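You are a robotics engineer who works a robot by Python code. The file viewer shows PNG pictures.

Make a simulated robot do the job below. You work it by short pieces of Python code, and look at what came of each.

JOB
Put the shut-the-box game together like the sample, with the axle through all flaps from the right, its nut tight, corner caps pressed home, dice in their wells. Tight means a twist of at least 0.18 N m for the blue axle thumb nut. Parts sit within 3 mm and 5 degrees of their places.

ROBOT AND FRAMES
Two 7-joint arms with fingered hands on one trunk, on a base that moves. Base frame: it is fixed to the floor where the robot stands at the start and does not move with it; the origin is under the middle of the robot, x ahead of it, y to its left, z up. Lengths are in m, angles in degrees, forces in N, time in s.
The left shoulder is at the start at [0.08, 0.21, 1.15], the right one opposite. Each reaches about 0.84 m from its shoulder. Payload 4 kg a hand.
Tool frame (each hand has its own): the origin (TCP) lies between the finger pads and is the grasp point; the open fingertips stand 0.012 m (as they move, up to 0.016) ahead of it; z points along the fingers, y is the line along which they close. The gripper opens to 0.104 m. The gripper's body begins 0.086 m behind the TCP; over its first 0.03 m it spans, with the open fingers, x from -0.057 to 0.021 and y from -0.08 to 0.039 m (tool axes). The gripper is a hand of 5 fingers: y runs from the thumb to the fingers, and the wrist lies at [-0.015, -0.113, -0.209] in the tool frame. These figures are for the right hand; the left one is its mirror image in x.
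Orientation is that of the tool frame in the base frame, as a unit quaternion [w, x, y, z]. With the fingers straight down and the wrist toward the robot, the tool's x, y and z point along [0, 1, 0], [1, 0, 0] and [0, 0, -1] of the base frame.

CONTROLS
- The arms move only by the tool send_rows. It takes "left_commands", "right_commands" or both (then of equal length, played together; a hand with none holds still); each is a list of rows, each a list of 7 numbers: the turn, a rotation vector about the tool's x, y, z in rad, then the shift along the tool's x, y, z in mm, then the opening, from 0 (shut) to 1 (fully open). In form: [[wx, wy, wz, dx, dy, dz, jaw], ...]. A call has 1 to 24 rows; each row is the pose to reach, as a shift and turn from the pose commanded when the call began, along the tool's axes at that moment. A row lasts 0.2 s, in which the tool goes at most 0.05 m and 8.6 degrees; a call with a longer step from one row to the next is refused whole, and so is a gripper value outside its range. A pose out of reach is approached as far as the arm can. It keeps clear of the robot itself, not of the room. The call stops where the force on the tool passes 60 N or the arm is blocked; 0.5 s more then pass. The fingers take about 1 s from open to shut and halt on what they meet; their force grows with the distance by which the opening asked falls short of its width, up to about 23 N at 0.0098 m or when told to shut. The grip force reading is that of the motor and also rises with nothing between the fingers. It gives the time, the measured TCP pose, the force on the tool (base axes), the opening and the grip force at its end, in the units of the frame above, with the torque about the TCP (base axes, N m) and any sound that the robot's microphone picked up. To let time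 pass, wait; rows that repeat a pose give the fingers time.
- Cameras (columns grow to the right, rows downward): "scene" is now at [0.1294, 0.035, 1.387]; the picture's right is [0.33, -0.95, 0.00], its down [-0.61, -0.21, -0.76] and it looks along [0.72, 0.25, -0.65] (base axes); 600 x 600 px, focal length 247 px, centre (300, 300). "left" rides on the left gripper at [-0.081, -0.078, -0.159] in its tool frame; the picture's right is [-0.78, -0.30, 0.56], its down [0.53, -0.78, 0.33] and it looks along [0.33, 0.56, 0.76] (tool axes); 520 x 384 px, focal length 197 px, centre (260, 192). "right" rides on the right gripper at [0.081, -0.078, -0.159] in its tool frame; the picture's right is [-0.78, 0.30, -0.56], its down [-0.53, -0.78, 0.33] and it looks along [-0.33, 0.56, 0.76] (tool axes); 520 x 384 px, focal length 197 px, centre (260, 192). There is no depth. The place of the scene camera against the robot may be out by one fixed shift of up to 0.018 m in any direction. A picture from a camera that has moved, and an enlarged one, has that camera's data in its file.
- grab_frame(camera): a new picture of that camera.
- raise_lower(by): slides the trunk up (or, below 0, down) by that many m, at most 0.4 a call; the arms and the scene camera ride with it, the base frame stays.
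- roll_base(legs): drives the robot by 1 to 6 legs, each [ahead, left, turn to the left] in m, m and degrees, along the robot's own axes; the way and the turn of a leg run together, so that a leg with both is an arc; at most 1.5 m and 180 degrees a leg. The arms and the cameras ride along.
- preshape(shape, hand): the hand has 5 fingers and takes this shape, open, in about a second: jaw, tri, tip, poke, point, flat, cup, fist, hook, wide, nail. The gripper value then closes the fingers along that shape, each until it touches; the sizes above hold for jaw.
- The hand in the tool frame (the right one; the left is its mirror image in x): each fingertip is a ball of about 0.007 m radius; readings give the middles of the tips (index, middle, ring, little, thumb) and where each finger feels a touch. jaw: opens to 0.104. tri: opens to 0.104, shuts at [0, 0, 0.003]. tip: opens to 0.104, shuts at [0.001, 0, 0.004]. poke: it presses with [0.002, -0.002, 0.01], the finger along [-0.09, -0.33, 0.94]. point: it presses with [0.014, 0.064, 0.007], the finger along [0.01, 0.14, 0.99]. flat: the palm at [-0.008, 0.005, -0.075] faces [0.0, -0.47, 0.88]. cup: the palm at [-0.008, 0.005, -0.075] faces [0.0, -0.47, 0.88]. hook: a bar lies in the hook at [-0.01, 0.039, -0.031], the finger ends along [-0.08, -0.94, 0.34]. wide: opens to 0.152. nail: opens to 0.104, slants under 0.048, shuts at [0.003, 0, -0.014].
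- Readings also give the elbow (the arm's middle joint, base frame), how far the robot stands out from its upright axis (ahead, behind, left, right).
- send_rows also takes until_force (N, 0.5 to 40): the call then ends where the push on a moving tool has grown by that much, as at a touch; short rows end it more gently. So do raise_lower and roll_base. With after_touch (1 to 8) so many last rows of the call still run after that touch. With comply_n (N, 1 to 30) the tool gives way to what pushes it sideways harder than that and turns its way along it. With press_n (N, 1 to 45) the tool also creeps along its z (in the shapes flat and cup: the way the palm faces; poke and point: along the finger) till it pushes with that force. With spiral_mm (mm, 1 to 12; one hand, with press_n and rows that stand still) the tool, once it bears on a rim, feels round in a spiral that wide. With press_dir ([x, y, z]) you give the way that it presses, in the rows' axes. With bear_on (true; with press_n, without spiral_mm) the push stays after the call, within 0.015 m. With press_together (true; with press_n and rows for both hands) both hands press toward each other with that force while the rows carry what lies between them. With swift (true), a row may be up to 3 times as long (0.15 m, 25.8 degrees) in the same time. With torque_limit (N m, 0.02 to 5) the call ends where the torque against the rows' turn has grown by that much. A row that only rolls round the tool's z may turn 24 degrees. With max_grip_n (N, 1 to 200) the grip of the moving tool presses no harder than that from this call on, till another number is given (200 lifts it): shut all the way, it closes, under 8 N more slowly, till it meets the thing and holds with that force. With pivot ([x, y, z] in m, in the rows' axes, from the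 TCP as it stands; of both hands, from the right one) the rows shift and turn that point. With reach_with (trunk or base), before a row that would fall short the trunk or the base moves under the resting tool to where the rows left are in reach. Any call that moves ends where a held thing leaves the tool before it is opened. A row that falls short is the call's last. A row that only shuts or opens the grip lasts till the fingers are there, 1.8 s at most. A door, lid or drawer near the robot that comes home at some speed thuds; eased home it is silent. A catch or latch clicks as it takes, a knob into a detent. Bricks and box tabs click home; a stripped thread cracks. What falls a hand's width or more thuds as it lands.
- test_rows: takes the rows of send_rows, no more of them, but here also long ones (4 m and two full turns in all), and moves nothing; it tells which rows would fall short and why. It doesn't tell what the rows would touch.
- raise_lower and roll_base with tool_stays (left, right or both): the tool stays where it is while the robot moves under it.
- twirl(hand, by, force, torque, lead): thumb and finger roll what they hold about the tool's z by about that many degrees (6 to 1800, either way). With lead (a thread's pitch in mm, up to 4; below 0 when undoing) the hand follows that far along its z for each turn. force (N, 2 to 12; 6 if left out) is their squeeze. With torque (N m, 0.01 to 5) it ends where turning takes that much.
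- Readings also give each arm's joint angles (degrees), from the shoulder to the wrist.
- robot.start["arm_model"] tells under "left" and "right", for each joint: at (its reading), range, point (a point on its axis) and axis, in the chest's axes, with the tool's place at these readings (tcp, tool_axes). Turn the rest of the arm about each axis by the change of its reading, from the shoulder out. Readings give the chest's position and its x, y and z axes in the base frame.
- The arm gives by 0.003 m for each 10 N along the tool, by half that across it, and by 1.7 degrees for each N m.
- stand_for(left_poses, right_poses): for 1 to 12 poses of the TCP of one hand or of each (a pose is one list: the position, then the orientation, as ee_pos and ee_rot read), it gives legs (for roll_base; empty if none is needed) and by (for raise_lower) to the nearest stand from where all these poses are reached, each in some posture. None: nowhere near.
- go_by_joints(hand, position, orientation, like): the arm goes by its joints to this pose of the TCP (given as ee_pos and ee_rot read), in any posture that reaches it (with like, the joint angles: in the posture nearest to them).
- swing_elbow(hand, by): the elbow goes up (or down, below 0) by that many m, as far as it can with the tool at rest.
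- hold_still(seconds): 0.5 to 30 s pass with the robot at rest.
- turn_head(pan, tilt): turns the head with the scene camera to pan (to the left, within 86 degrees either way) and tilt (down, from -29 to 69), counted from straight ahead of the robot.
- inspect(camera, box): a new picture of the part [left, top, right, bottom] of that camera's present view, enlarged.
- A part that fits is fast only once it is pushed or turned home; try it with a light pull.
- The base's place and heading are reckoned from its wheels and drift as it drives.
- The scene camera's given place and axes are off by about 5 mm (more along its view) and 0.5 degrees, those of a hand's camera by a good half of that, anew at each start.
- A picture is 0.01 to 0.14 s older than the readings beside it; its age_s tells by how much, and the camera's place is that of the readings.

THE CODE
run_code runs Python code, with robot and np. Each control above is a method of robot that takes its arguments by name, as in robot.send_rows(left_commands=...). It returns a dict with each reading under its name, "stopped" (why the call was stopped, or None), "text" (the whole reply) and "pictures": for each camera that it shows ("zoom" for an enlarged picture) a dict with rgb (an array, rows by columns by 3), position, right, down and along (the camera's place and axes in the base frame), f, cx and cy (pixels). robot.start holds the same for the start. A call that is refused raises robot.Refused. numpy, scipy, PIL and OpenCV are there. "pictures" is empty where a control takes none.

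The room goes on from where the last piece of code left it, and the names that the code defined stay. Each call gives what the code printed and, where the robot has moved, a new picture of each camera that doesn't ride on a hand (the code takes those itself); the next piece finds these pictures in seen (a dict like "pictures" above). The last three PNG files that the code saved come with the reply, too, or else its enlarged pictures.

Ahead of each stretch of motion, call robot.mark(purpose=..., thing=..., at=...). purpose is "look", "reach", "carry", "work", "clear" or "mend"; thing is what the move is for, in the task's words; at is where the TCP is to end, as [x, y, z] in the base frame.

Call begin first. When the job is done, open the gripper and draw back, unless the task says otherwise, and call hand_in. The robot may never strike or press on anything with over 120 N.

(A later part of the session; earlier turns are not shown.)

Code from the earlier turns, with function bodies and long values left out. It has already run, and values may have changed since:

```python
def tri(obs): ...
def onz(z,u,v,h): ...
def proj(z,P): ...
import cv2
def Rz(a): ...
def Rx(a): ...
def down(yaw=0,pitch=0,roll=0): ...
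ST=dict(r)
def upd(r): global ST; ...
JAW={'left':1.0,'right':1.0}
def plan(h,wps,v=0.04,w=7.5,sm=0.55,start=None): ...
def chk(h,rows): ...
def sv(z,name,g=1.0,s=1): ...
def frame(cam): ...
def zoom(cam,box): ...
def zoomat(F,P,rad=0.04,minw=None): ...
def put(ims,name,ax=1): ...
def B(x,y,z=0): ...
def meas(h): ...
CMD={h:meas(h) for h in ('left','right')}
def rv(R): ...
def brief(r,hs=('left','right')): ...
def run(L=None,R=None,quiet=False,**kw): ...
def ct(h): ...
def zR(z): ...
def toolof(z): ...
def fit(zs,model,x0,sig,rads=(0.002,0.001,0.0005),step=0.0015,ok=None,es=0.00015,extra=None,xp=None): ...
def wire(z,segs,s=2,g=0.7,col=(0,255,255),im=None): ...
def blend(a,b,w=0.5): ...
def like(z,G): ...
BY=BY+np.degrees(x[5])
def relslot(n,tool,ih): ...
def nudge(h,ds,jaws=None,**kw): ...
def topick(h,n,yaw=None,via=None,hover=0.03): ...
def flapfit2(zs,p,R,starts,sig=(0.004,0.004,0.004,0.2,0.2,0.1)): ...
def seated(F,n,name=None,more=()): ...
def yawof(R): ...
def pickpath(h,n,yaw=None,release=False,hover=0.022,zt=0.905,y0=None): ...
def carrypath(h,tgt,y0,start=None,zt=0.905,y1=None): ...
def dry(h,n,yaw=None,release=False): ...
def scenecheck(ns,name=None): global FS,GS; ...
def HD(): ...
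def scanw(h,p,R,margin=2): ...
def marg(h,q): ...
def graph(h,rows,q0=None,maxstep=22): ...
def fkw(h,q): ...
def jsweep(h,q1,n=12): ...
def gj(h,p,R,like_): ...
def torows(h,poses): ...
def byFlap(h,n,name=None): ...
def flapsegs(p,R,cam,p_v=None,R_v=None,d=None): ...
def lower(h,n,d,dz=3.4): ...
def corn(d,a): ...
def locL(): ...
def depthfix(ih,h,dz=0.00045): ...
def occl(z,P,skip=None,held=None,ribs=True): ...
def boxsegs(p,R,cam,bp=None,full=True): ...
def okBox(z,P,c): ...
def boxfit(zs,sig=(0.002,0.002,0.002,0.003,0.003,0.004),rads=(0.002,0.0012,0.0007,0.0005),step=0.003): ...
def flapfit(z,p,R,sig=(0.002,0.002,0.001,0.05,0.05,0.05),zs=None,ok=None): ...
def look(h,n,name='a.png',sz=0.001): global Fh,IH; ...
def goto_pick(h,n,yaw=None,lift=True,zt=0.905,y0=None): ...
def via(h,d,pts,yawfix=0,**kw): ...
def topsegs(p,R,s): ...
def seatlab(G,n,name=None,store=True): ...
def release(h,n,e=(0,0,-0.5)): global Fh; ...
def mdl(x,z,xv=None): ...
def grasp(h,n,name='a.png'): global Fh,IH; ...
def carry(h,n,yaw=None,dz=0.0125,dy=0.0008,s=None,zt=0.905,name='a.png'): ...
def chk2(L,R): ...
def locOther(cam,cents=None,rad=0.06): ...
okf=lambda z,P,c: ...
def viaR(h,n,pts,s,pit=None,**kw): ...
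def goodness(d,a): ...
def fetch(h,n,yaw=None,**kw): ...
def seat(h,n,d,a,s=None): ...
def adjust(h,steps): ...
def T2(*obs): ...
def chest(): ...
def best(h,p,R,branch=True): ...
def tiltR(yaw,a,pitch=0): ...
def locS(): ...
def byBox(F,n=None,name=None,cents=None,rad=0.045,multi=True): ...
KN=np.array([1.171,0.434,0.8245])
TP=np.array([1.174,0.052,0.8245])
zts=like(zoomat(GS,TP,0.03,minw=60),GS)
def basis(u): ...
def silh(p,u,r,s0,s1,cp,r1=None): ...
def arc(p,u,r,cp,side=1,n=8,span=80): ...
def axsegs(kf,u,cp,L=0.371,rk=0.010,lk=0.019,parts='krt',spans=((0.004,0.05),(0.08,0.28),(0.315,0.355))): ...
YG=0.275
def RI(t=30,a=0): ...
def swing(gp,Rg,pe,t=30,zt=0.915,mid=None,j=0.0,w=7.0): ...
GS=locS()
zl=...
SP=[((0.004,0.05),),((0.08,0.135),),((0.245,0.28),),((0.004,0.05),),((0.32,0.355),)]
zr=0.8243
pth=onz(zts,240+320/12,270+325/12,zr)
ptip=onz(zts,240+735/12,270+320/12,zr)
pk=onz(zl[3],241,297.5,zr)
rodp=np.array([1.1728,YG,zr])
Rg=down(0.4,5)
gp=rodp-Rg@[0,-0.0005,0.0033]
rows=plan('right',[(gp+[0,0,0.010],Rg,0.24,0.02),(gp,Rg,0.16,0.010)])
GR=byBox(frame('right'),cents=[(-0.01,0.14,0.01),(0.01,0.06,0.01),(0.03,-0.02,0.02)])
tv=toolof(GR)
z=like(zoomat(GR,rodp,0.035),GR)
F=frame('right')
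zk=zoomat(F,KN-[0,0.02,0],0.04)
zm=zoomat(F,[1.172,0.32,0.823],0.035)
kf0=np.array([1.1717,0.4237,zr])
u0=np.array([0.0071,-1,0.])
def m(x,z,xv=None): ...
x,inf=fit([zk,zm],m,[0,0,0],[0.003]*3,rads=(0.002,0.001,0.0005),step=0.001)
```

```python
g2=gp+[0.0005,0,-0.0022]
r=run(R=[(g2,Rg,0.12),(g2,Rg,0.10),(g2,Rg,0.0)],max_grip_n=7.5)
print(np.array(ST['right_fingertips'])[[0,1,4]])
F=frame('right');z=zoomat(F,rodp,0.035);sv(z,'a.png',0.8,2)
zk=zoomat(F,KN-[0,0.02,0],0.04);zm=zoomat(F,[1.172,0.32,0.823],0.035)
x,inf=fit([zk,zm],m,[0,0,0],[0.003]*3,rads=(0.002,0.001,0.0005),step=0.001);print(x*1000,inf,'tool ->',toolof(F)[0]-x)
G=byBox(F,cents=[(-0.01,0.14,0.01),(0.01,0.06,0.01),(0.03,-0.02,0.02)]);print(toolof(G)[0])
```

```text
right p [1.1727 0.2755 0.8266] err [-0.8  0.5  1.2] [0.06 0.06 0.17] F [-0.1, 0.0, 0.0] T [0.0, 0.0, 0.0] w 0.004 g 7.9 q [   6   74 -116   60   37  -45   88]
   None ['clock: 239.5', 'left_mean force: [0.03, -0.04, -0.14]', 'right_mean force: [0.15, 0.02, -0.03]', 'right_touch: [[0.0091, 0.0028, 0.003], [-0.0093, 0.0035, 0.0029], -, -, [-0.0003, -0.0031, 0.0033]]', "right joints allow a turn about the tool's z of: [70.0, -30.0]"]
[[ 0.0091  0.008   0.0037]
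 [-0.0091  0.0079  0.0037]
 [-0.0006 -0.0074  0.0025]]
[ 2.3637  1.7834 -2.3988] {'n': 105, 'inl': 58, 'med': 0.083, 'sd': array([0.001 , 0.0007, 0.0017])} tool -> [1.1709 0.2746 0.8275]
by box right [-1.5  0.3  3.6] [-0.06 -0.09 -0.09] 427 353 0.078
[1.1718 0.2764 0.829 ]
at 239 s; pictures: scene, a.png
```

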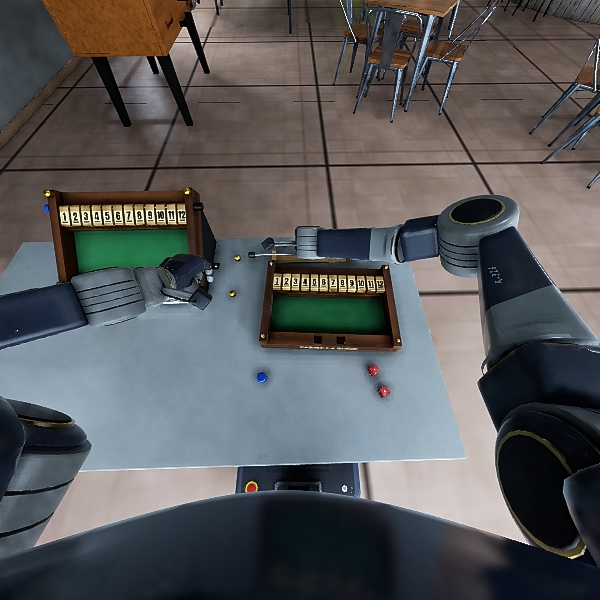

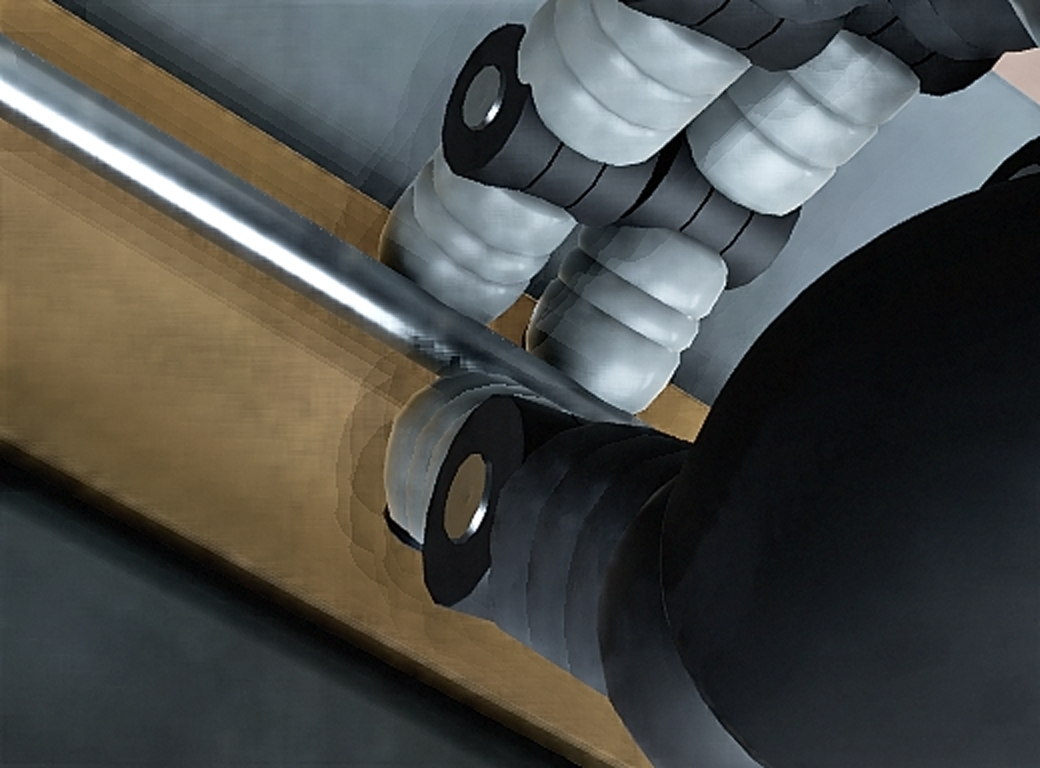

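```python
robot.mark(purpose='carry',thing='axle',at=[float(v) for v in B(0,-0.18-0.245,0.011)])
g3=g2+[0,0,0.035]
rows=[(g2,Rg,0.0)]+plan('right',[(g2+[0,0,0.01],Rg,0.0,0.008),(g3,Rg,0.0,0.015)])
r=run(R=rows+[rows[-1]]*2,max_grip_n=12)
print(np.array(ST['right_fingertips'])[[0,1,4]])
F=frame('right');sv(F,'a.png',0.8,2)
GS=locS();zks=like(zoomat(GS,KN+[0,-0.03,0.035],0.03,minw=60),GS);zts2=like(zoomat(GS,TP+[0,0,0.035],0.03,minw=60),GS)
kf1=kf0+[0,0,0.035]
put([wire(z,axsegs(kf1,u0,z['position'],rk=0.0098),s=1) for z in (zks,zts2,zoomat(F,KN+[0,-0.02,0.035],0.04))],'b.png')
```

```text
right p [1.1729 0.2754 0.8603] err [-0.6  0.4 -0.1] [0.06 0.06 0.17] F [-0.1, 0.2, -0.7] T [0.01, 0.01, 0.01] w 0.0036 g 12.1 q [   8   78 -115   64   40  -48   87]
   None ['clock: 241.2', 'left_mean force: [0.14, -0.18, -0.44]', 'right_mean force: [-0.5, 0.31, -0.62]', 'right_touch: [[0.0092, 0.0031, 0.0033], [-0.0081, 0.0036, 0.0026], -, -, [0.0005, -0.0028, 0.0034]]', "right joints allow a turn about the tool's z of: [70.0, -30.0]"]
[[ 0.0091  0.008   0.0037]
 [-0.009   0.0075  0.0028]
 [-0.0006 -0.008   0.002 ]]
by box scene [-0.1 -0.9  0. ] [0.06 0.02 0.04] 1708 1341 0.065
at 241 s; pictures: scene, a.png, b.png
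```

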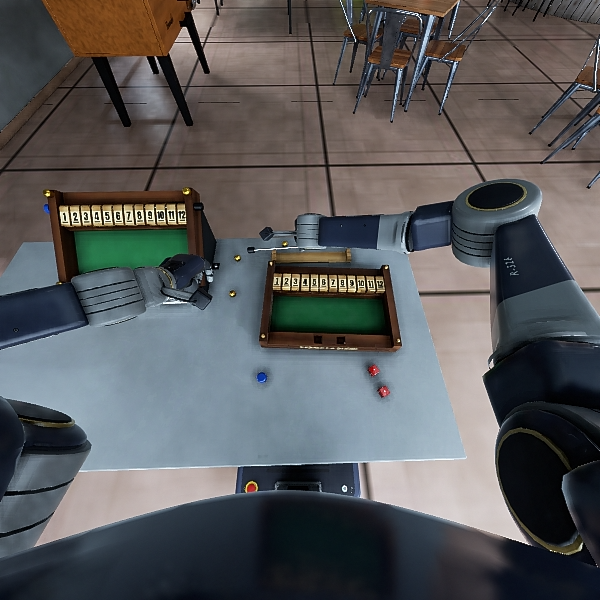

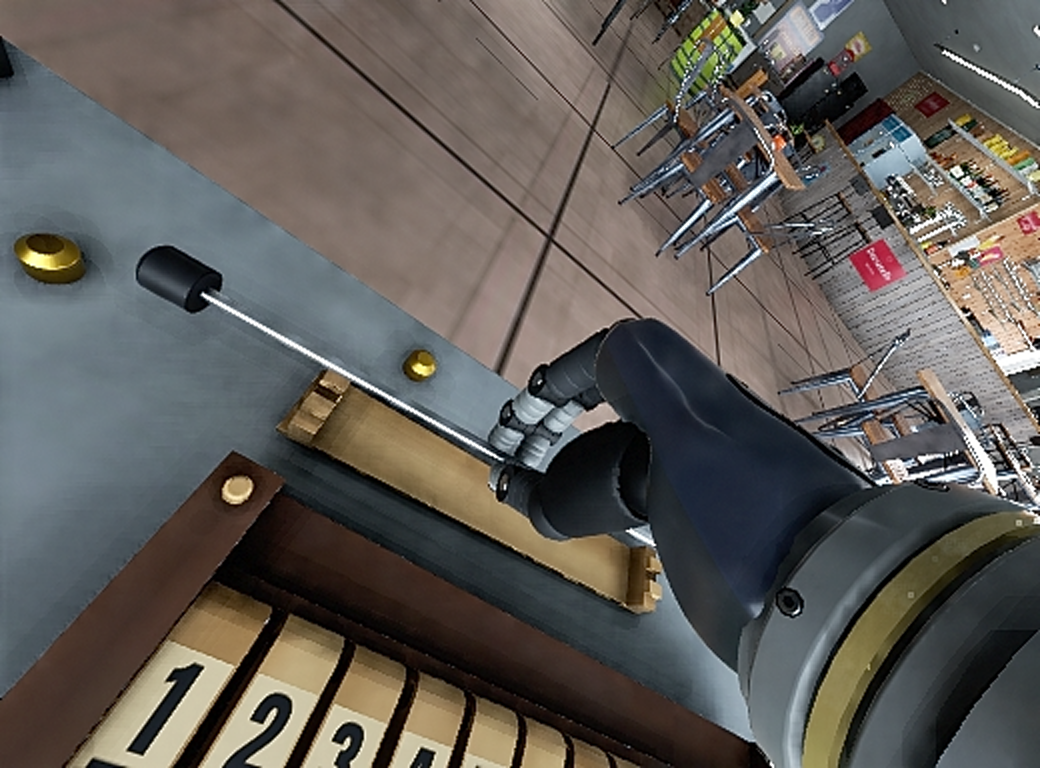

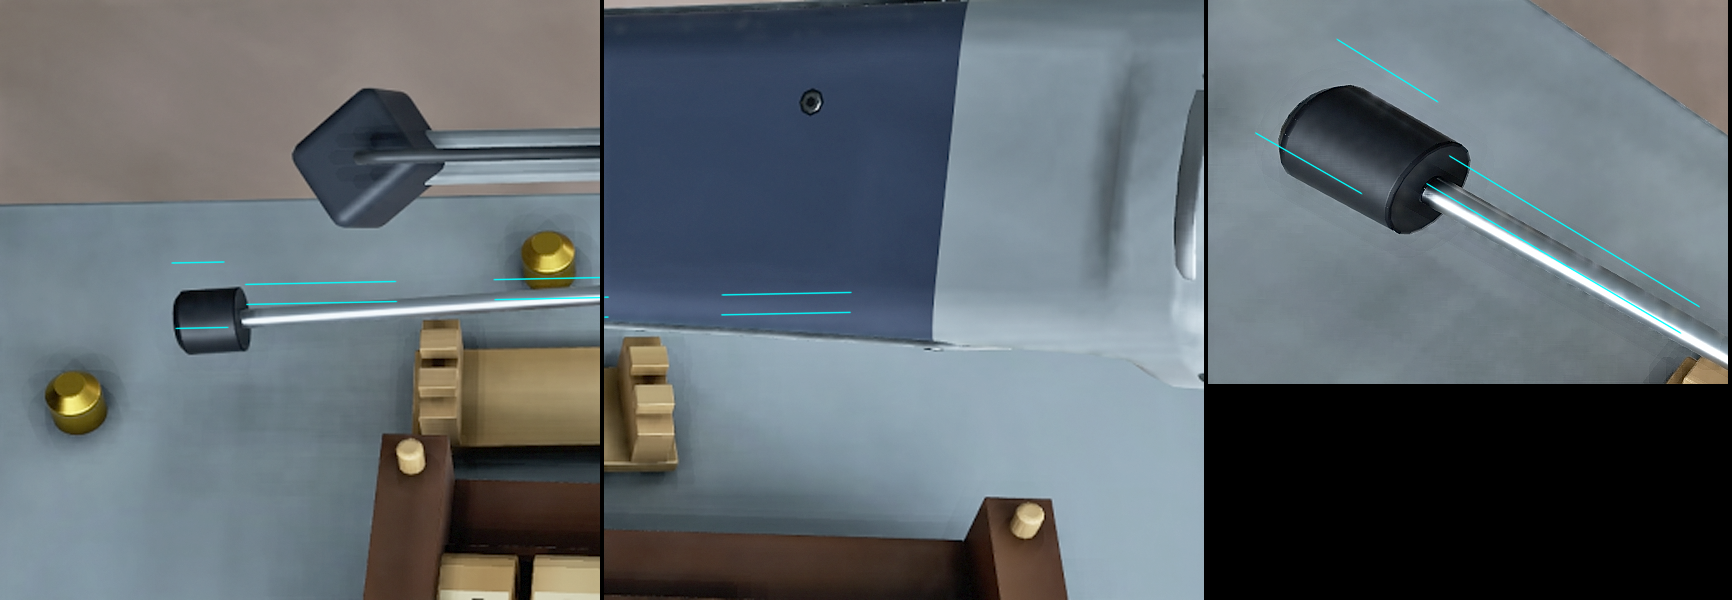

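```python
G=byBox(F,cents=[(-0.01,0.14,0.01),(0.01,0.06,0.01),(0.03,-0.02,0.02)]);tv=toolof(G);print(tv[0],rv(tv[1]@Rg.T))
zk=like(zoomat(F,KN+[0,-0.02,0.03],0.04),G);zm=like(zoomat(F,[1.17,0.32,0.857],0.035),G)
pk,e=tri([(zks,247,318),(like(zoomat(F,KN+[0,-0.02,0.035],0.04),G),1429-1208,188)]);print(pk,e)
gpt=tv[0]+tv[1]@[0,0.0003,0.003];u1=gpt-pk;print(np.linalg.norm(u1));u1/=np.linalg.norm(u1)
zl=[zk,zm,zks];SP=[((0.004,0.05),),((0.07,0.13),),((0.004,0.11),)]
def m(x,z,xv=None):
    i=[k for k,q in enumerate(zl) if q is z][0];kf=pk+x[:3];u=u1+[x[3],0,x[4]];u/=np.linalg.norm(u)
    S=axsegs(kf,u,z['position'],rk=0.0098,spans=SP[i],parts='kr' if i!=1 else 'r')
    if i==0: S+=arc(kf,u,0.009,z['position'],-1)
    if i==2: S+=arc(kf,u,0.009,z['position'],-1)
    return S
x,inf=fit(zl,m,np.zeros(5),[0.002]*3+[0.02]*2,rads=(0.0015,0.0008,0.0005),step=0.001);print(x,inf)
kf=pk+x[:3];u=u1+[x[3],0,x[4]];u/=np.linalg.norm(u);print(kf,u,'in tool',tv[1].T@(kf-tv[0]),tv[1].T@u, 'at grip',tv[1].T@(kf+u*((tv[0]-kf)@u)-tv[0]))
put([wire(z,m(x,z),s=1) for z in zl],'b.png')
```

```text
by box right [-1.8  0.1  3.3] [ 0.02 -0.07 -0.07] 425 357 0.05
[1.172  0.276  0.8644] [ 0.0233 -0.0886  0.2534]
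[1.1726 0.4223 0.8489] [1.6, 1.6]
0.14685552671597224
[ 0.0037  0.0014 -0.0047 -0.0069  0.0017] {'n': 246, 'inl': 231, 'med': 0.05, 'sd': array([0.0002, 0.0002, 0.0003, 0.0031, 0.0049])}
[1.1763 0.4237 0.8442] [-0.0076 -0.9962  0.0873] in tool [0.1476 0.0042 0.0207] [-0.996  -0.0111 -0.089 ] at grip [-0.0007  0.0025  0.0075]
at 241 s; pictures: b.png
```

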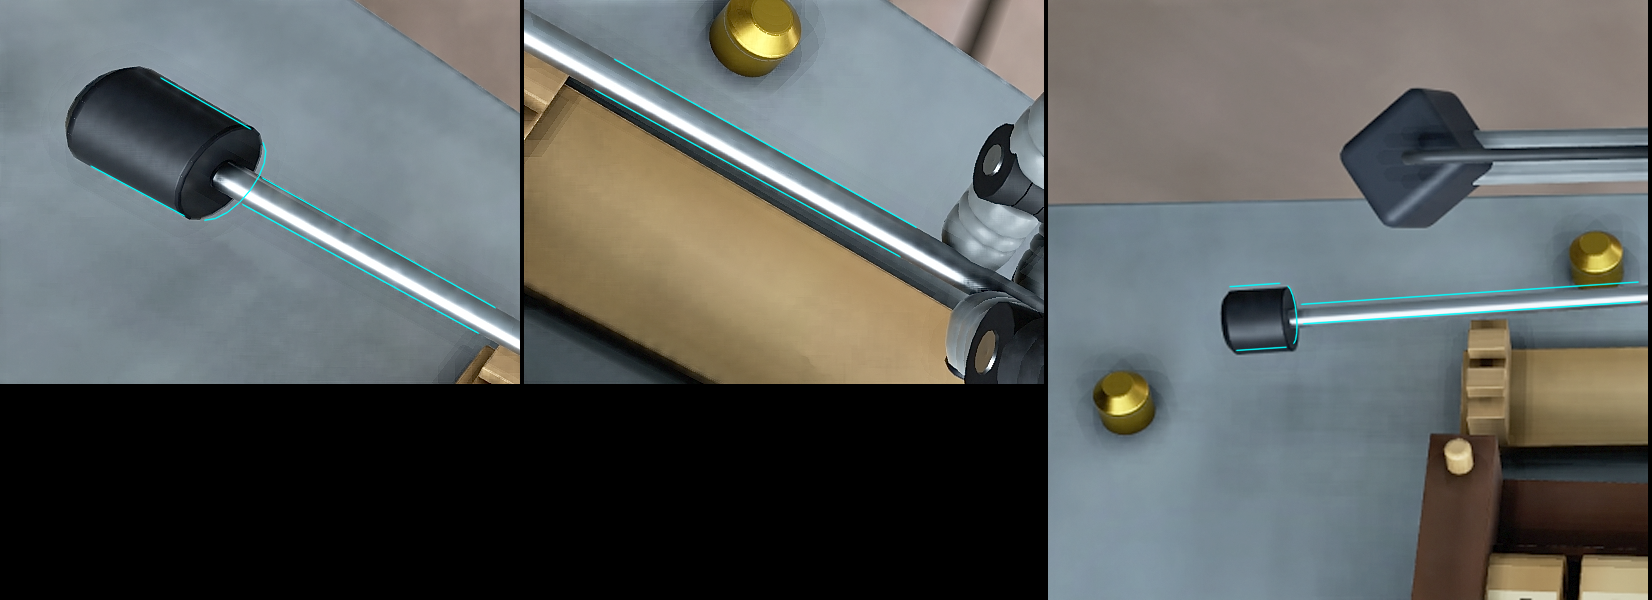

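```python
def knobpx(z):
    g=z['rgb'].astype(float).mean(2);mk=(cv2.GaussianBlur(g,(0,0),1.5)<62).astype(np.uint8);n,lab,st,ce=cv2.connectedComponentsWithStats(mk);k=1+np.argmax(st[1:,4]);return ce[k],st[k,4]
box_=None
uv=proj(F,kf);bx=[round(uv[0]-50),round(uv[1]-40),round(uv[0]+40),round(uv[1]+26)]
za=zoom('right',bx);print(knobpx(za),ST['clock'])
r=upd(robot.hold_still(seconds=1.5));brief(r,('right',))
zb=zoom('right',bx);print(knobpx(zb));put([za['rgb'],zb['rgb']],'a.png');print(np.array(ST['right_fingertips'])[[0,1,4]])
```

```text
(array([211.5652, 189.2442]), np.int32(27689)) 241.2
right p [1.173  0.2754 0.8602] err [-0.5  0.4 -0.2] [0.06 0.06 0.17] F [-0.8, 0.3, -0.9] T [-0.05, 0.0, 0.0] w 0.0036 g 11.9 q [   8   78 -115   64   40  -48   87]
   None ['clock: 242.7', 'left_mean force: [-0.16, -0.08, -0.03]', 'right_mean force: [0.21, -0.04, -0.94]', 'right_touch: [[0.0097, 0.0032, 0.0032], [-0.0082, 0.0029, 0.0018], -, -, [-0.0001, -0.0035, 0.0031]]']
(array([212.9624, 195.114 ]), np.int32(27709))
[[ 0.0091  0.008   0.0037]
 [-0.009   0.0075  0.0028]
 [-0.0006 -0.008   0.002 ]]
at 243 s; pictures: scene, a.png
```

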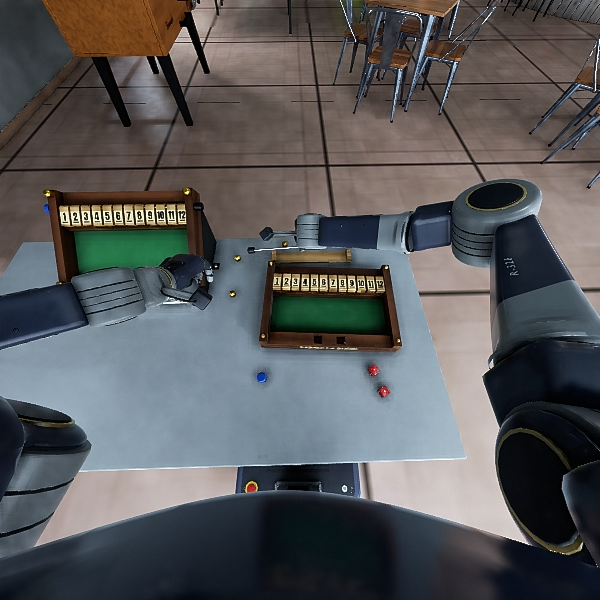

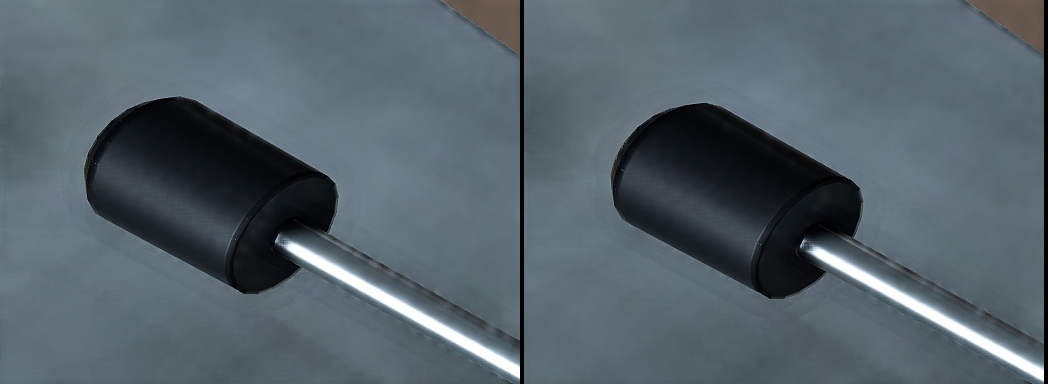

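```python
r=robot.grab_frame(camera='right');print([k for k in r.keys()]);print(r['text'][:600])
r=robot.test_rows(right_commands=[[0,0,0,0,0,0,0]]);print(r.keys(),r['text'])
zc=zoom('right',bx);print(knobpx(zc))
```

```text
['stopped', 'text', 'taken', 'pictures']
taken
dict_keys(['stopped', 'text', 'every row is in reach', 'right fingertips at the last pose, as now bent (base frame)', 'pictures']) every row is in reach
right fingertips at the last pose, as now bent (base frame): [[1.181, 0.284, 0.857], [1.181, 0.266, 0.858], [1.162, 0.249, 0.924], [1.161, 0.237, 0.93], [1.165, 0.275, 0.857]]
(array([213.5634, 194.9013]), np.int32(27228))
at 243 s; pictures: scene, 1188_zoom.png
```

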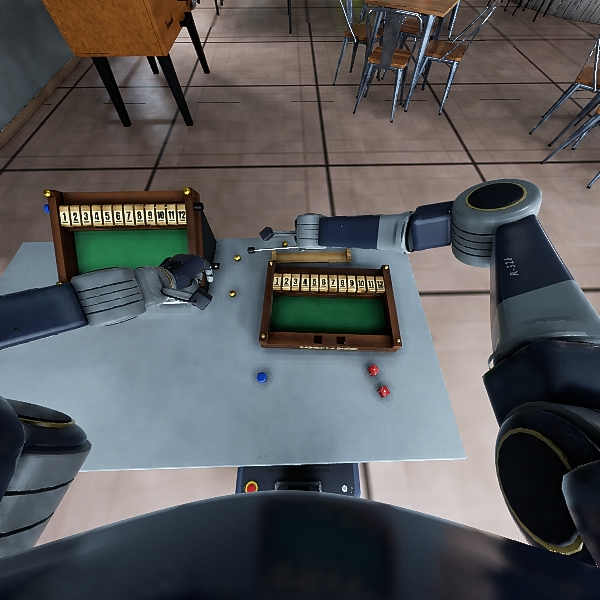

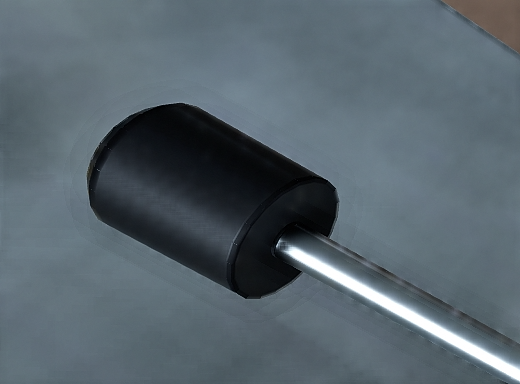

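```python
TS=[[0.01,0.01,0.01],[-0.05,0,0]];FS=[]
for i in range(6):
    r=upd(robot.hold_still(seconds=0.5));TS.append(r['right_wrist_torque']);FS.append(r['right_mean force'] if 'right_mean force' in r else r['right_ft_force'])
    if i%2: print(r['clock'],knobpx(zoom('right',bx)),r['right_touch'])
print(np.array(TS).T,np.mean(TS,0),np.mean(FS,0));print(np.array(ST['right_fingertips'])[[0,1,4]])
```

```text
243.7 (array([213.0348, 194.3234]), np.int32(27362)) [[0.0091, 0.0033, 0.003], [-0.0088, 0.0032, 0.0032], None, None, [0.0004, -0.0026, 0.0032]]
244.8 (array([211.9439, 193.8626]), np.int32(27771)) [[0.0092, 0.0031, 0.0034], [-0.0088, 0.0029, 0.0027], None, None, [-0.0001, -0.0027, 0.0037]]
245.8 (array([201.4538, 192.5288]), np.int32(27472)) [[0.0077, 0.0033, 0.0034], [-0.0086, 0.0026, 0.0022], None, None, [0.0, -0.0025, 0.0026]]
[[ 0.01 -0.05 -0.03 -0.01 -0.04 -0.01 -0.03 -0.04]
 [ 0.01  0.    0.01  0.04  0.02  0.01 -0.02  0.03]
 [ 0.01  0.   -0.03  0.01  0.    0.    0.02  0.  ]] [-0.025   0.0125  0.0013] [-0.005  -0.0183 -0.825 ]
[[ 0.0082  0.0085  0.0027]
 [-0.009   0.0075  0.0028]
 [-0.0006 -0.008   0.002 ]]
at 246 s; pictures: scene, 1192_zoom.png, 1195_zoom.png, 1198_zoom.png
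```

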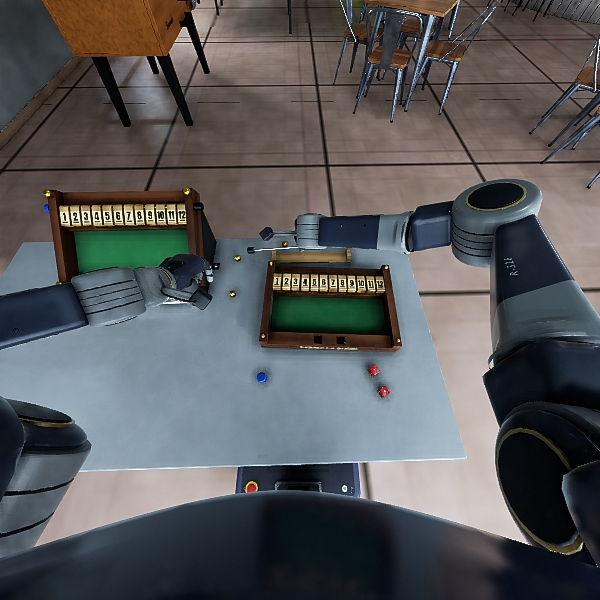

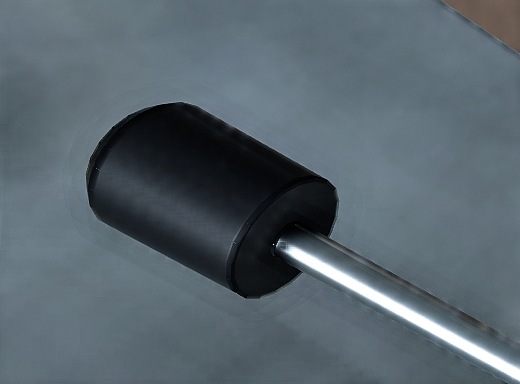

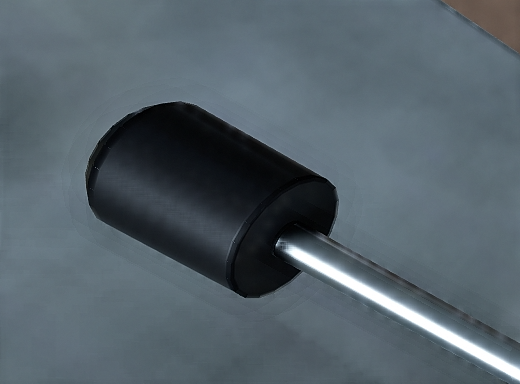

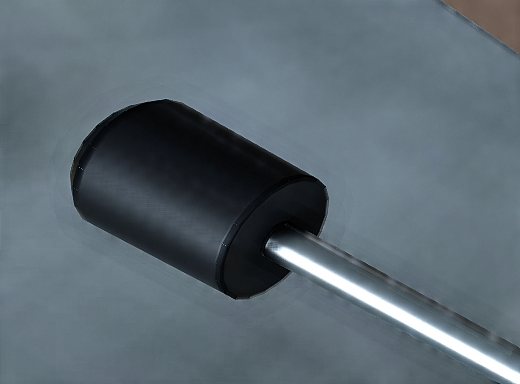

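```python
def knobpts(z,P,thr=None):
    """outline of the black knob near P"""
    g=cv2.GaussianBlur(z['rgb'].astype(np.float32).mean(2),(0,0),1.0);return g
def rodfit(views,kf,u,sig=(0.003,0.003,0.003,0.03,0.03),rads=(0.002,0.0012,0.0007,0.0005),through=None,tsig=0.0004,name=None):
    """views: list of (zoom, spans, parts); parts: k knob sides, f knob face arc, r rod, t thread start"""
    u,a,b=basis(u)
    def ln(x):
        uu=u+x[3]*a+x[4]*b;return kf+x[:3],uu/np.linalg.norm(uu)
    def m(x,z,xv=None):
        v=[q for q in views if q[0] is z][0];k,uu=ln(x);cp=z['position']
        S=axsegs(k,uu,cp,rk=0.0098,spans=v[1],parts=v[2])
        if 'f' in v[2]:
            if (cp-k)@uu>0: S+=arc(k,uu,0.009,cp,-1,span=70)
            else: S+=arc(k-0.0008*uu,uu,0.0098,cp,1,span=70)
        if 't' in v[2]: S+=arc(k+LTH*uu,uu,0.003,cp,1,n=3,span=50)
        return S
    def ex(x):
        if through is None: return []
        k,uu=ln(x);d=through-k;d=d-(d@uu)*uu;return d/tsig
    x,inf=fit([v[0] for v in views],m,np.zeros(5),sig,rads=rads,step=0.001,extra=ex)
    if name: put([wire(v[0],m(x,v[0]),s=1) for v in views],name)
    print('rod',inf['n'],inf['inl'],inf['med'],(inf['sd']*1000).round(2));return ln(x)
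LTH=0.3609;LROD=0.372
F=frame('right');G=byBox(F,cents=[(-0.01,0.14,0.01),(0.01,0.06,0.01),(0.03,-0.02,0.02)]);tv=toolof(G);GS=locS()
zk=like(zoomat(F,KN+[0,-0.02,0.025],0.04),G);zm=like(zoomat(F,[1.17,0.32,0.857],0.035),G);zks=like(zoomat(GS,KN+[0,-0.04,0.03],0.03,minw=60),GS)
gpt=tv[0]+tv[1]@[0,0.0003,0.0028]
# knob centre by the ray through its blob
def blobray(z,P,r=0.025):
    g=cv2.GaussianBlur(z['rgb'].astype(np.float32).mean(2),(0,0),1.5);c=proj(z,P);rp=r*z['f']/((P-z['position'])@z['along'])
    yy,xx=np.mgrid[:g.shape[0],:g.shape[1]];mk=((g<0.62*np.median(g))&(np.hypot(xx-c[0],yy-c[1])<rp)).astype(np.uint8)
    mk=cv2.morphologyEx(mk,cv2.MORPH_OPEN,np.ones((7,7)));n,lab,st,ce=cv2.connectedComponentsWithStats(mk);k=1+np.argmax(st[1:,4])
    hull=cv2.convexHull(np.argwhere(lab==k)[:,::-1].astype(np.int32));M=cv2.moments(hull);return z,M['m10']/M['m00']+0.5,M['m01']/M['m00']+0.5
kc,e=tri([blobray(zk,KN+[0,0,0.025]),blobray(zks,KN+[0,0,0.025])]);print(kc,e,gpt)
u1=(gpt-kc)/np.linalg.norm(gpt-kc)
kf,u=rodfit([(zk,((0.004,0.05),),'krf'),(zm,((0.07,0.13),),'r'),(zks,((0.004,0.11),),'krf')],kc+0.0105*u1,u1,through=gpt,name='a.png')
print(kf,u,'in tool',tv[1].T@(kf-tv[0]),tv[1].T@u, 'at grip',tv[1].T@(kf+u*((tv[0]-kf)@u)-tv[0]))
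```

```text
by box right [-2.  -0.1  2.9] [-0.04 -0.13 -0.06] 427 363 0.054
by box scene [ 0.1 -0.8  0. ] [0.05 0.02 0.04] 1718 1337 0.066
[1.1723 0.4331 0.8462] [1.0, 1.0] [1.1726 0.2756 0.8613]
rod 234 183 0.075 [0.27 0.16 0.38 2.48 3.33]
[1.1766 0.4243 0.8409] [-0.0274 -0.9903  0.136 ] in tool [0.1487 0.0042 0.0235] [-0.9901 -0.0266 -0.1377] at grip [-0.0004  0.0002  0.0027]
at 246 s; pictures: a.png
```

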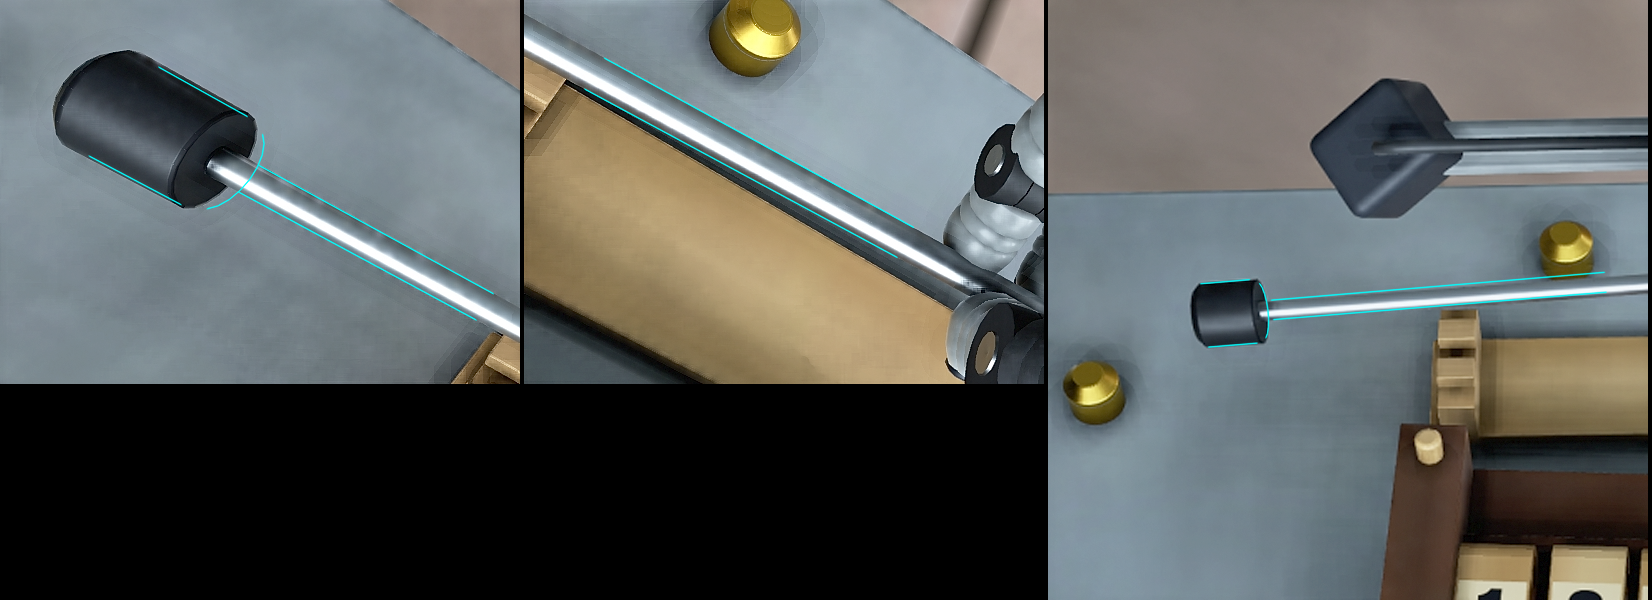

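```python
robot.mark(purpose='mend',thing='axle',at=[1.173,0.311,0.826])
Rr=Rx(3.5)@Rg;gs=g2+[0,0,0.0008]
rows=plan('right',[(gs+[0,0,0.014],Rr,0.0,0.012),(gs,Rr,0.0,0.006)],w=2.5)
r=run(R=rows+rows[-1:]*2)
F=frame('right');sv(F,'a.png',0.8,2);GS=locS()
zks=like(zoomat(GS,KN+[0,-0.04,0.0],0.03,minw=60),GS);zts2=like(zoomat(GS,TP+[0,0.04,0.0],0.03,minw=60),GS)
put([wire(z,axsegs(kf0,u0,z['position'],rk=0.0098),s=1) for z in (zks,zts2)],'b.png')
```

```text
right p [1.1724 0.2756 0.8251] err [-1.1  0.6 -1.1] [0.05 0.14 0.08] F [1.1, 0.6, -0.9] T [0.01, 0.01, 0.01] w 0.0039 g 12.5 q [   8   73 -116   60   36  -42   90]
   None ['clock: 247.4', 'left_mean force: [0.21, 0.08, 0.12]', 'right_mean force: [-0.41, -0.1, -0.2]', 'right_touch: [[0.0082, 0.0027, 0.003], [-0.0091, 0.0025, 0.0026], -, -, [-0.0008, -0.0026, 0.0026]]', "right joints allow a turn about the tool's z of: [70.0, -30.0]"]
by box scene [ 0.  -0.8 -0. ] [0.04 0.03 0.04] 1730 1352 0.064
at 247 s; pictures: scene, a.png, b.png
```

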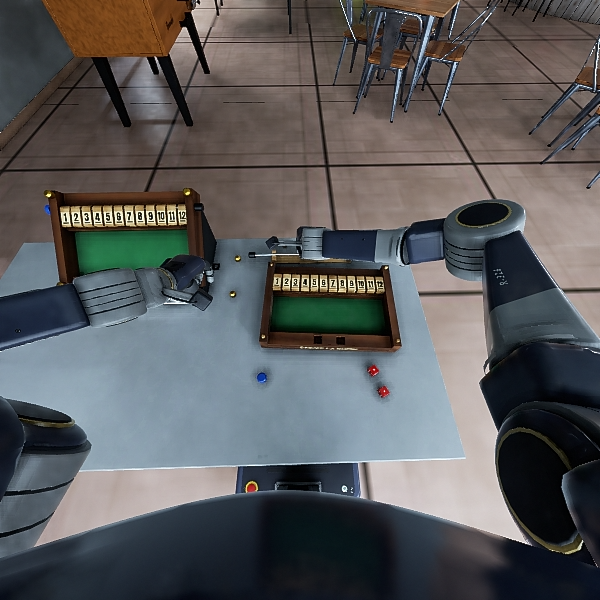

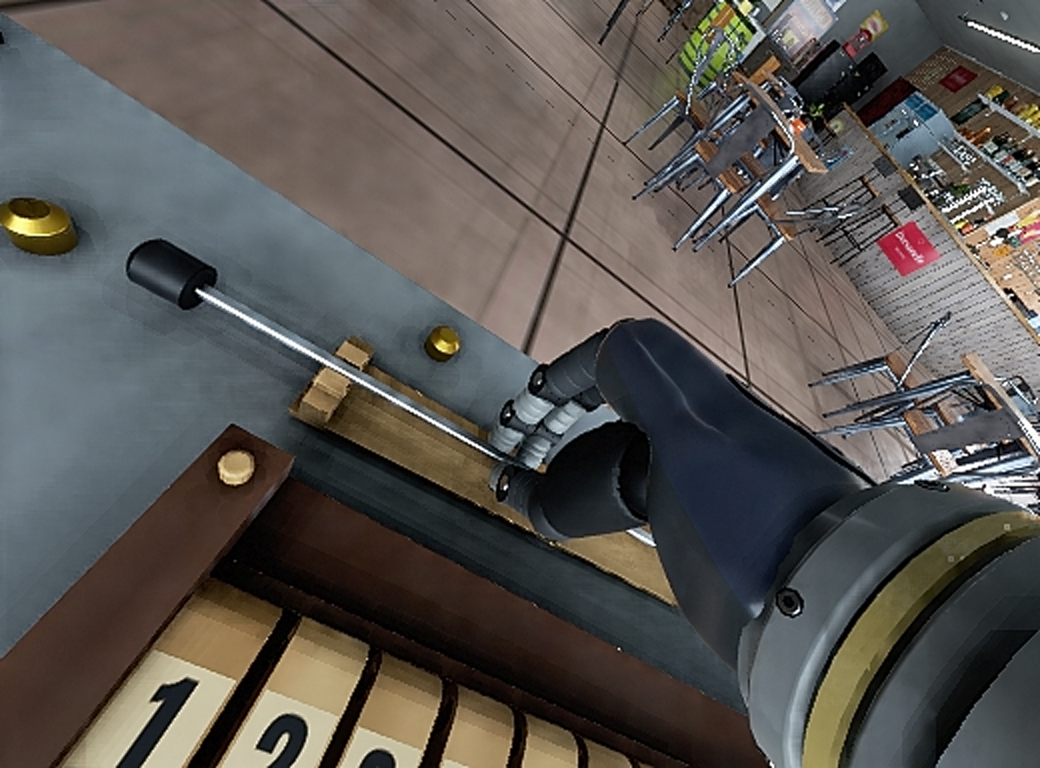

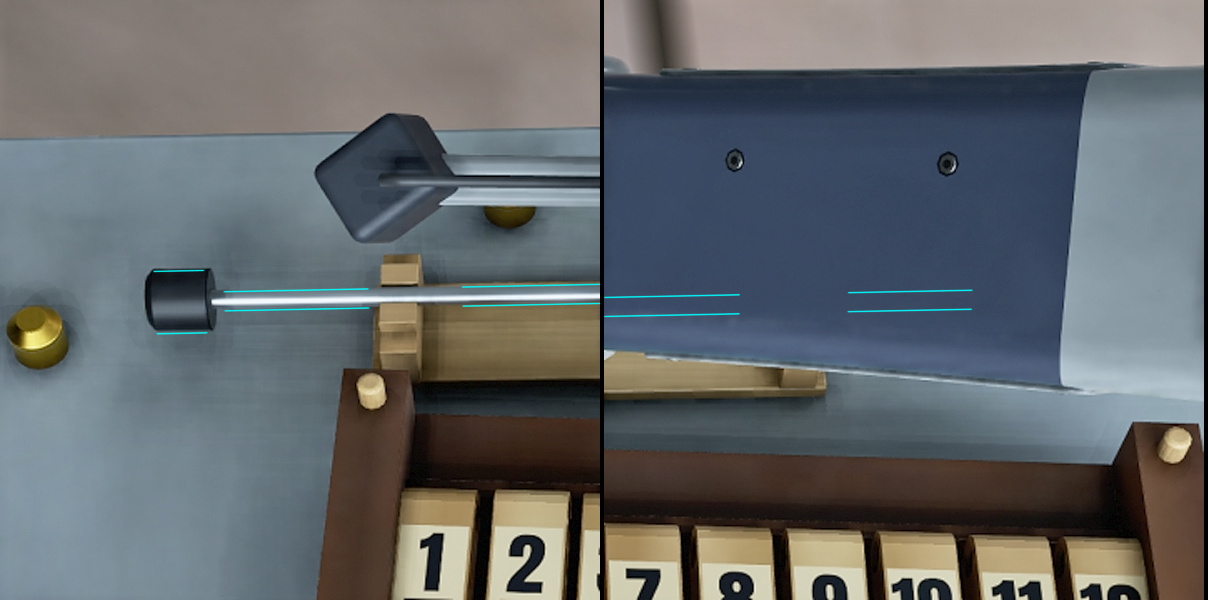

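```python
g4=g2+[-0.0003,0.0345,0.0003]
rows=[(gs,Rr,0.14)]+plan('right',[(g4,Rg,0.14,0.02)],start=(gs,Rr,0.14),sm=0.4)+[(g4,Rg,0.10),(g4,Rg,0.0)]
r=run(R=rows,max_grip_n=7.5)
print(np.array(ST['right_fingertips'])[[0,1,4]])
F0=frame('right');uv=proj(F0,kf0+[0,0.005,0]);bx=[round(uv[0]-50),round(uv[1]-38),round(uv[0]+50),round(uv[1]+36)]
za=zoom('right',bx);print(knobpx(za));tv0=toolof(F0)
ok=all(t is not None for t in [ST['right_touch'][i] for i in (0,1,4)]) and abs(ST['right_touch'][4][2]-0.003)<0.0015
print(ok)
if ok:
    robot.mark(purpose='carry',thing='axle',at=[float(v) for v in B(0,-0.18-0.28,0.011)])
    g5=g4+[0,0,0.035]
    rows=plan('right',[(g4+[0,0,0.01],Rg,0.0,0.008),(g5,Rg,0.0,0.015)])
    r=run(R=rows+[rows[-1]]*2,max_grip_n=10)
    zb=zoom('right',bx);print(knobpx(zb));put([za['rgb'],zb['rgb']],'a.png');print(np.array(ST['right_fingertips'])[[0,1,4]])
```

```text
right p [1.1715 0.3102 0.8243] err [-1.7  0.7 -1.4] [-0.03  0.14  0.17] F [0.0, 0.1, -0.6] T [-0.01, 0.01, 0.01] w 0.0028 g 7.0 q [   0   72 -114   55   38  -47   88]
   None ['clock: 250.9', 'left_mean force: [0.11, -0.3, -0.02]', 'right_mean force: [0.15, -0.23, 0.37]', 'right_touch: [[0.009, 0.0028, 0.0028], [-0.0094, 0.0035, 0.0029], -, -, [-0.0001, -0.0034, 0.0035]]', "right joints allow a turn about the tool's z of: [60.0, -30.0]"]
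[[ 0.0091  0.0078  0.004 ]
 [-0.009   0.0075  0.0028]
 [ 0.     -0.0089  0.0028]]
(array([220.2145, 175.6984]), np.int32(19413))
True
right p [1.1717 0.3103 0.8611] err [-1.5  0.8  0.4] [-0.03  0.14  0.17] F [-0.7, 0.0, -1.0] T [0.0, 0.01, -0.03] w 0.0029 g 9.6 q [   3   77 -113   60   41  -50   86]
   None ['clock: 252.4', 'left_mean force: [0.11, -0.16, -0.4]', 'right_mean force: [0.08, -0.19, -0.71]', 'right_touch: [[0.0078, 0.0022, 0.0031], [-0.0095, 0.0031, 0.0025], -, -, [-0.0001, -0.0028, 0.0028]]', "right joints allow a turn about the tool's z of: [60.0, -30.0]"]
(array([224.2826, 154.4024]), np.int32(18543))
[[ 0.0087  0.0075  0.0038]
 [-0.009   0.0075  0.0028]
 [ 0.0002 -0.0081  0.0026]]
at 252 s; pictures: scene, a.png
```

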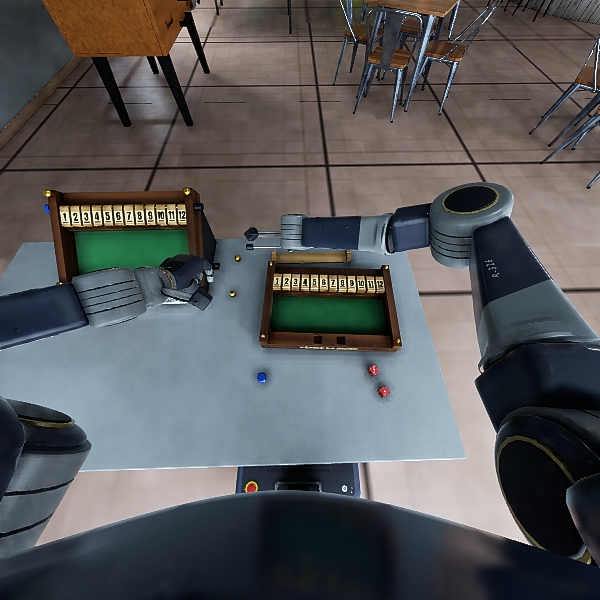

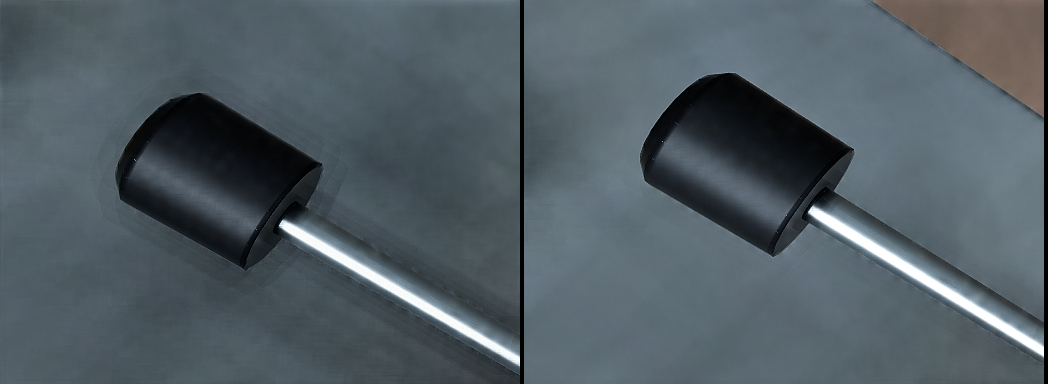

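```python
LT=0.2585
def camof(h,p,R):
    cp,cR=ct(h);Rc=R@cR;return dict(position=p+R@cp,right=Rc[:,0],down=Rc[:,1],along=Rc[:,2],f=197.,cx=260.,cy=192.)
tipw=B(0,-0.22,0.008)
for xx in (-0.05,-0.09):
  for yw in (-25,-40,-55):
    for pit in (10,20):
        Rl=down(yw,pit);pl=B(xx,0.17,0.022+0.0075)-Rl@[0,-0.008,0.003];c=camof('left',pl,Rl)
        print(xx,yw,pit,best('left',pl,Rl),'cam',c['position'].round(3),proj(c,tipw).round(0),proj(c,B(0,-0.44,0.008)).round(0))
for t in (25,30,35,40,45):
    print('tilt',t,[best('right',B(0,-0.18-s,0.011),RI(t),False) for s in (LT+0.045,0.025)])
```

```text
-0.05 -25 10 (46, array([ 21,   4, -34, 101,  11, -59, -11])) cam [0.909 0.34  1.005] [485. -52.] [ 636. -228.]
-0.05 -25 20 (35, array([  72,   33, -111,  103,    4,  -37,   32])) cam [0.888 0.35  0.986] [486. -17.] [ 620. -158.]
-0.05 -40 10 (49, array([  5,   7, -12,  98,  27, -65, -35])) cam [0.905 0.373 1.005] [384.  -5.] [ 439. -100.]
-0.05 -40 20 (38, array([  69,   40, -108,   99,   37,  -29,    2])) cam [0.887 0.388 0.986] [392.  28.] [444. -48.]
-0.05 -55 10 (54, array([ 53,  26, -73,  92,  51, -60, -37])) cam [0.91  0.405 1.005] [319.  32.] [342. -30.]
-0.05 -55 20 (53, array([ 52,  12, -57,  92,  55, -62, -57])) cam [0.896 0.424 0.986] [333.  62.] [356.  13.]
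-0.09 -25 10 (36, array([  71,   33, -110,  109,   10,  -52,   29])) cam [0.869 0.342 1.005] [443. -36.] [ 572. -189.]
-0.09 -25 20 (23, array([  80,   37, -124,  109,   -5,  -38,   43])) cam [0.848 0.352 0.986] [447.  -1.] [ 562. -124.]
-0.09 -40 10 (38, array([  69,   40, -108,  106,   32,  -44,    8])) cam [0.865 0.375 1.005] [357.   7.] [410. -81.]
-0.09 -40 20 (28, array([  77,   44, -119,  106,   26,  -26,   14])) cam [0.847 0.39  0.986] [368.  39.] [418. -31.]
-0.09 -55 10 (44, array([ 56,   9, -62, 100,  41, -71, -47])) cam [0.87  0.407 1.005] [300.  43.] [324. -17.]
-0.09 -55 20 (34, array([  73,   47, -112,  100,   70,  -28,  -33])) cam [0.856 0.427 0.986] [315.  71.] [340.  24.]
tilt 25 [(13, array([ 43,  66, -37,  15,  28, -89, 149])), (38, array([-23,  77, 109,  64,  86,  77, -39]))]
tilt 30 [(26, array([ 32,  61,  35,  28, -35, -89, 135])), (40, array([-27,  74, 106,  70,  95,  75, -43]))]
tilt 35 [(34, array([ 23,  65,  74,  36, -64, -80, 124])), (42, array([  49,   73, -105,   75, -103,   73,   32]))]
tilt 40 [(41, array([ 20,  69,  90,  43, -72, -74, 117])), (43, array([  53,   69, -104,   80, -111,   71,   34]))]
tilt 45 [(46, array([ 19,  72, 100,  48, -75, -68, 110])), (44, array([  57,   65, -103,   84, -119,   69,   36]))]
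at 252 s; pictures: none, as the robot has not moved
```

```python
TI=35;Re=RI(TI);pe=B(0,-0.18-LT-0.042,0.008+0.002)-0.003*Re[:,2]
def swing2(p0,R0,pe,t,zt=0.915,w=7.0,mid=(0,0)):
    wps=[(p0+[-0.004,-0.015,0.035],Rz(-3)@R0,0.,0.025)];y1=-180+BY;pit0=5
    for f in (0.25,0.5,0.75,0.92):
        p=p0+(pe-p0)*(f**0.85);p[2]=zt if f<0.9 else zt-0.035;p[:2]+=np.array(mid)*np.sin(np.pi*f)
        wps.append((p,down(y1*f,pit0+(-t-pit0)*f),0.))
    wps+=[(pe,RI(t),0.,0.012)]
    return plan('right',wps,start=(p0,R0,0.),w=w,sm=1.0)
rowsR=swing2(*CMD['right'],pe,TI,w=6.5)
g=graph('right',rowsR,np.array(ST['right_joint angles']));print(len(rowsR),None if g is None else (round(g[0]),g[1][::5].round(0).astype(int).tolist()))
print(chk('right',rowsR))
Rl=down(-55,20);pl=B(-0.05,0.17,0.022+0.0075)-Rl@[0,-0.008,0.003]
rl=plan('left',[(pl+[-0.01,0.02,0.06],down(-45,17),0.1),(pl+[0,0,0.012],Rl,0.0,0.02)])
rowsL=[(*CMD['left'],JAW['left'])]*(len(rowsR)-len(rl)-6)+rl
print(len(rl),chk2(rowsL,rowsR))
for p,R,_ in rowsR[::3]: print((p+R@[-LT,0,0.003]).round(3),(p+R@[0.135,0,0.003]).round(3))
```

```text
35 (34, [[6, 67, -94, 61, 30, -59, 75], [-24, 37, 5, 72, -27, -81, 42], [-40, 50, 55, 73, -59, -81, 42], [-30, 64, 75, 69, -78, -80, 55], [-15, 74, 87, 63, -89, -79, 72], [3, 78, 95, 53, -92, -79, 94], [17, 77, 101, 43, -92, -74, 114]])
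every row is in reach
9 ['every row is in reach', 'left fingertips at the last pose, as now bent (base frame): [[1.052, 0.343, 0.884], [1.031, 0.389, 0.92], [1.041, 0.403, 0.926], [1.048, 0.412, 0.932], [1.018, 0.391, 0.863]]']
[1.168 0.045 0.87 ] [1.174 0.438 0.87 ]
[1.1   0.001 0.894] [1.192 0.383 0.899]
[ 1.007 -0.038  0.902] [1.216 0.295 0.908]
[ 0.93  -0.051  0.909] [1.234 0.199 0.913]
[ 0.875 -0.038  0.907] [1.243 0.101 0.914]
[ 0.845 -0.014  0.91 ] [ 1.239 -0.001  0.913]
[0.844 0.013 0.908] [ 1.221 -0.101  0.914]
[0.87  0.034 0.909] [ 1.19  -0.196  0.914]
[0.918 0.039 0.902] [ 1.147 -0.281  0.905]
[0.981 0.024 0.882] [ 1.097 -0.352  0.884]
[ 1.028 -0.     0.86 ] [ 1.062 -0.393  0.861]
[ 1.056 -0.02   0.842] [ 1.04  -0.413  0.842]
at 252 s; pictures: scene
```

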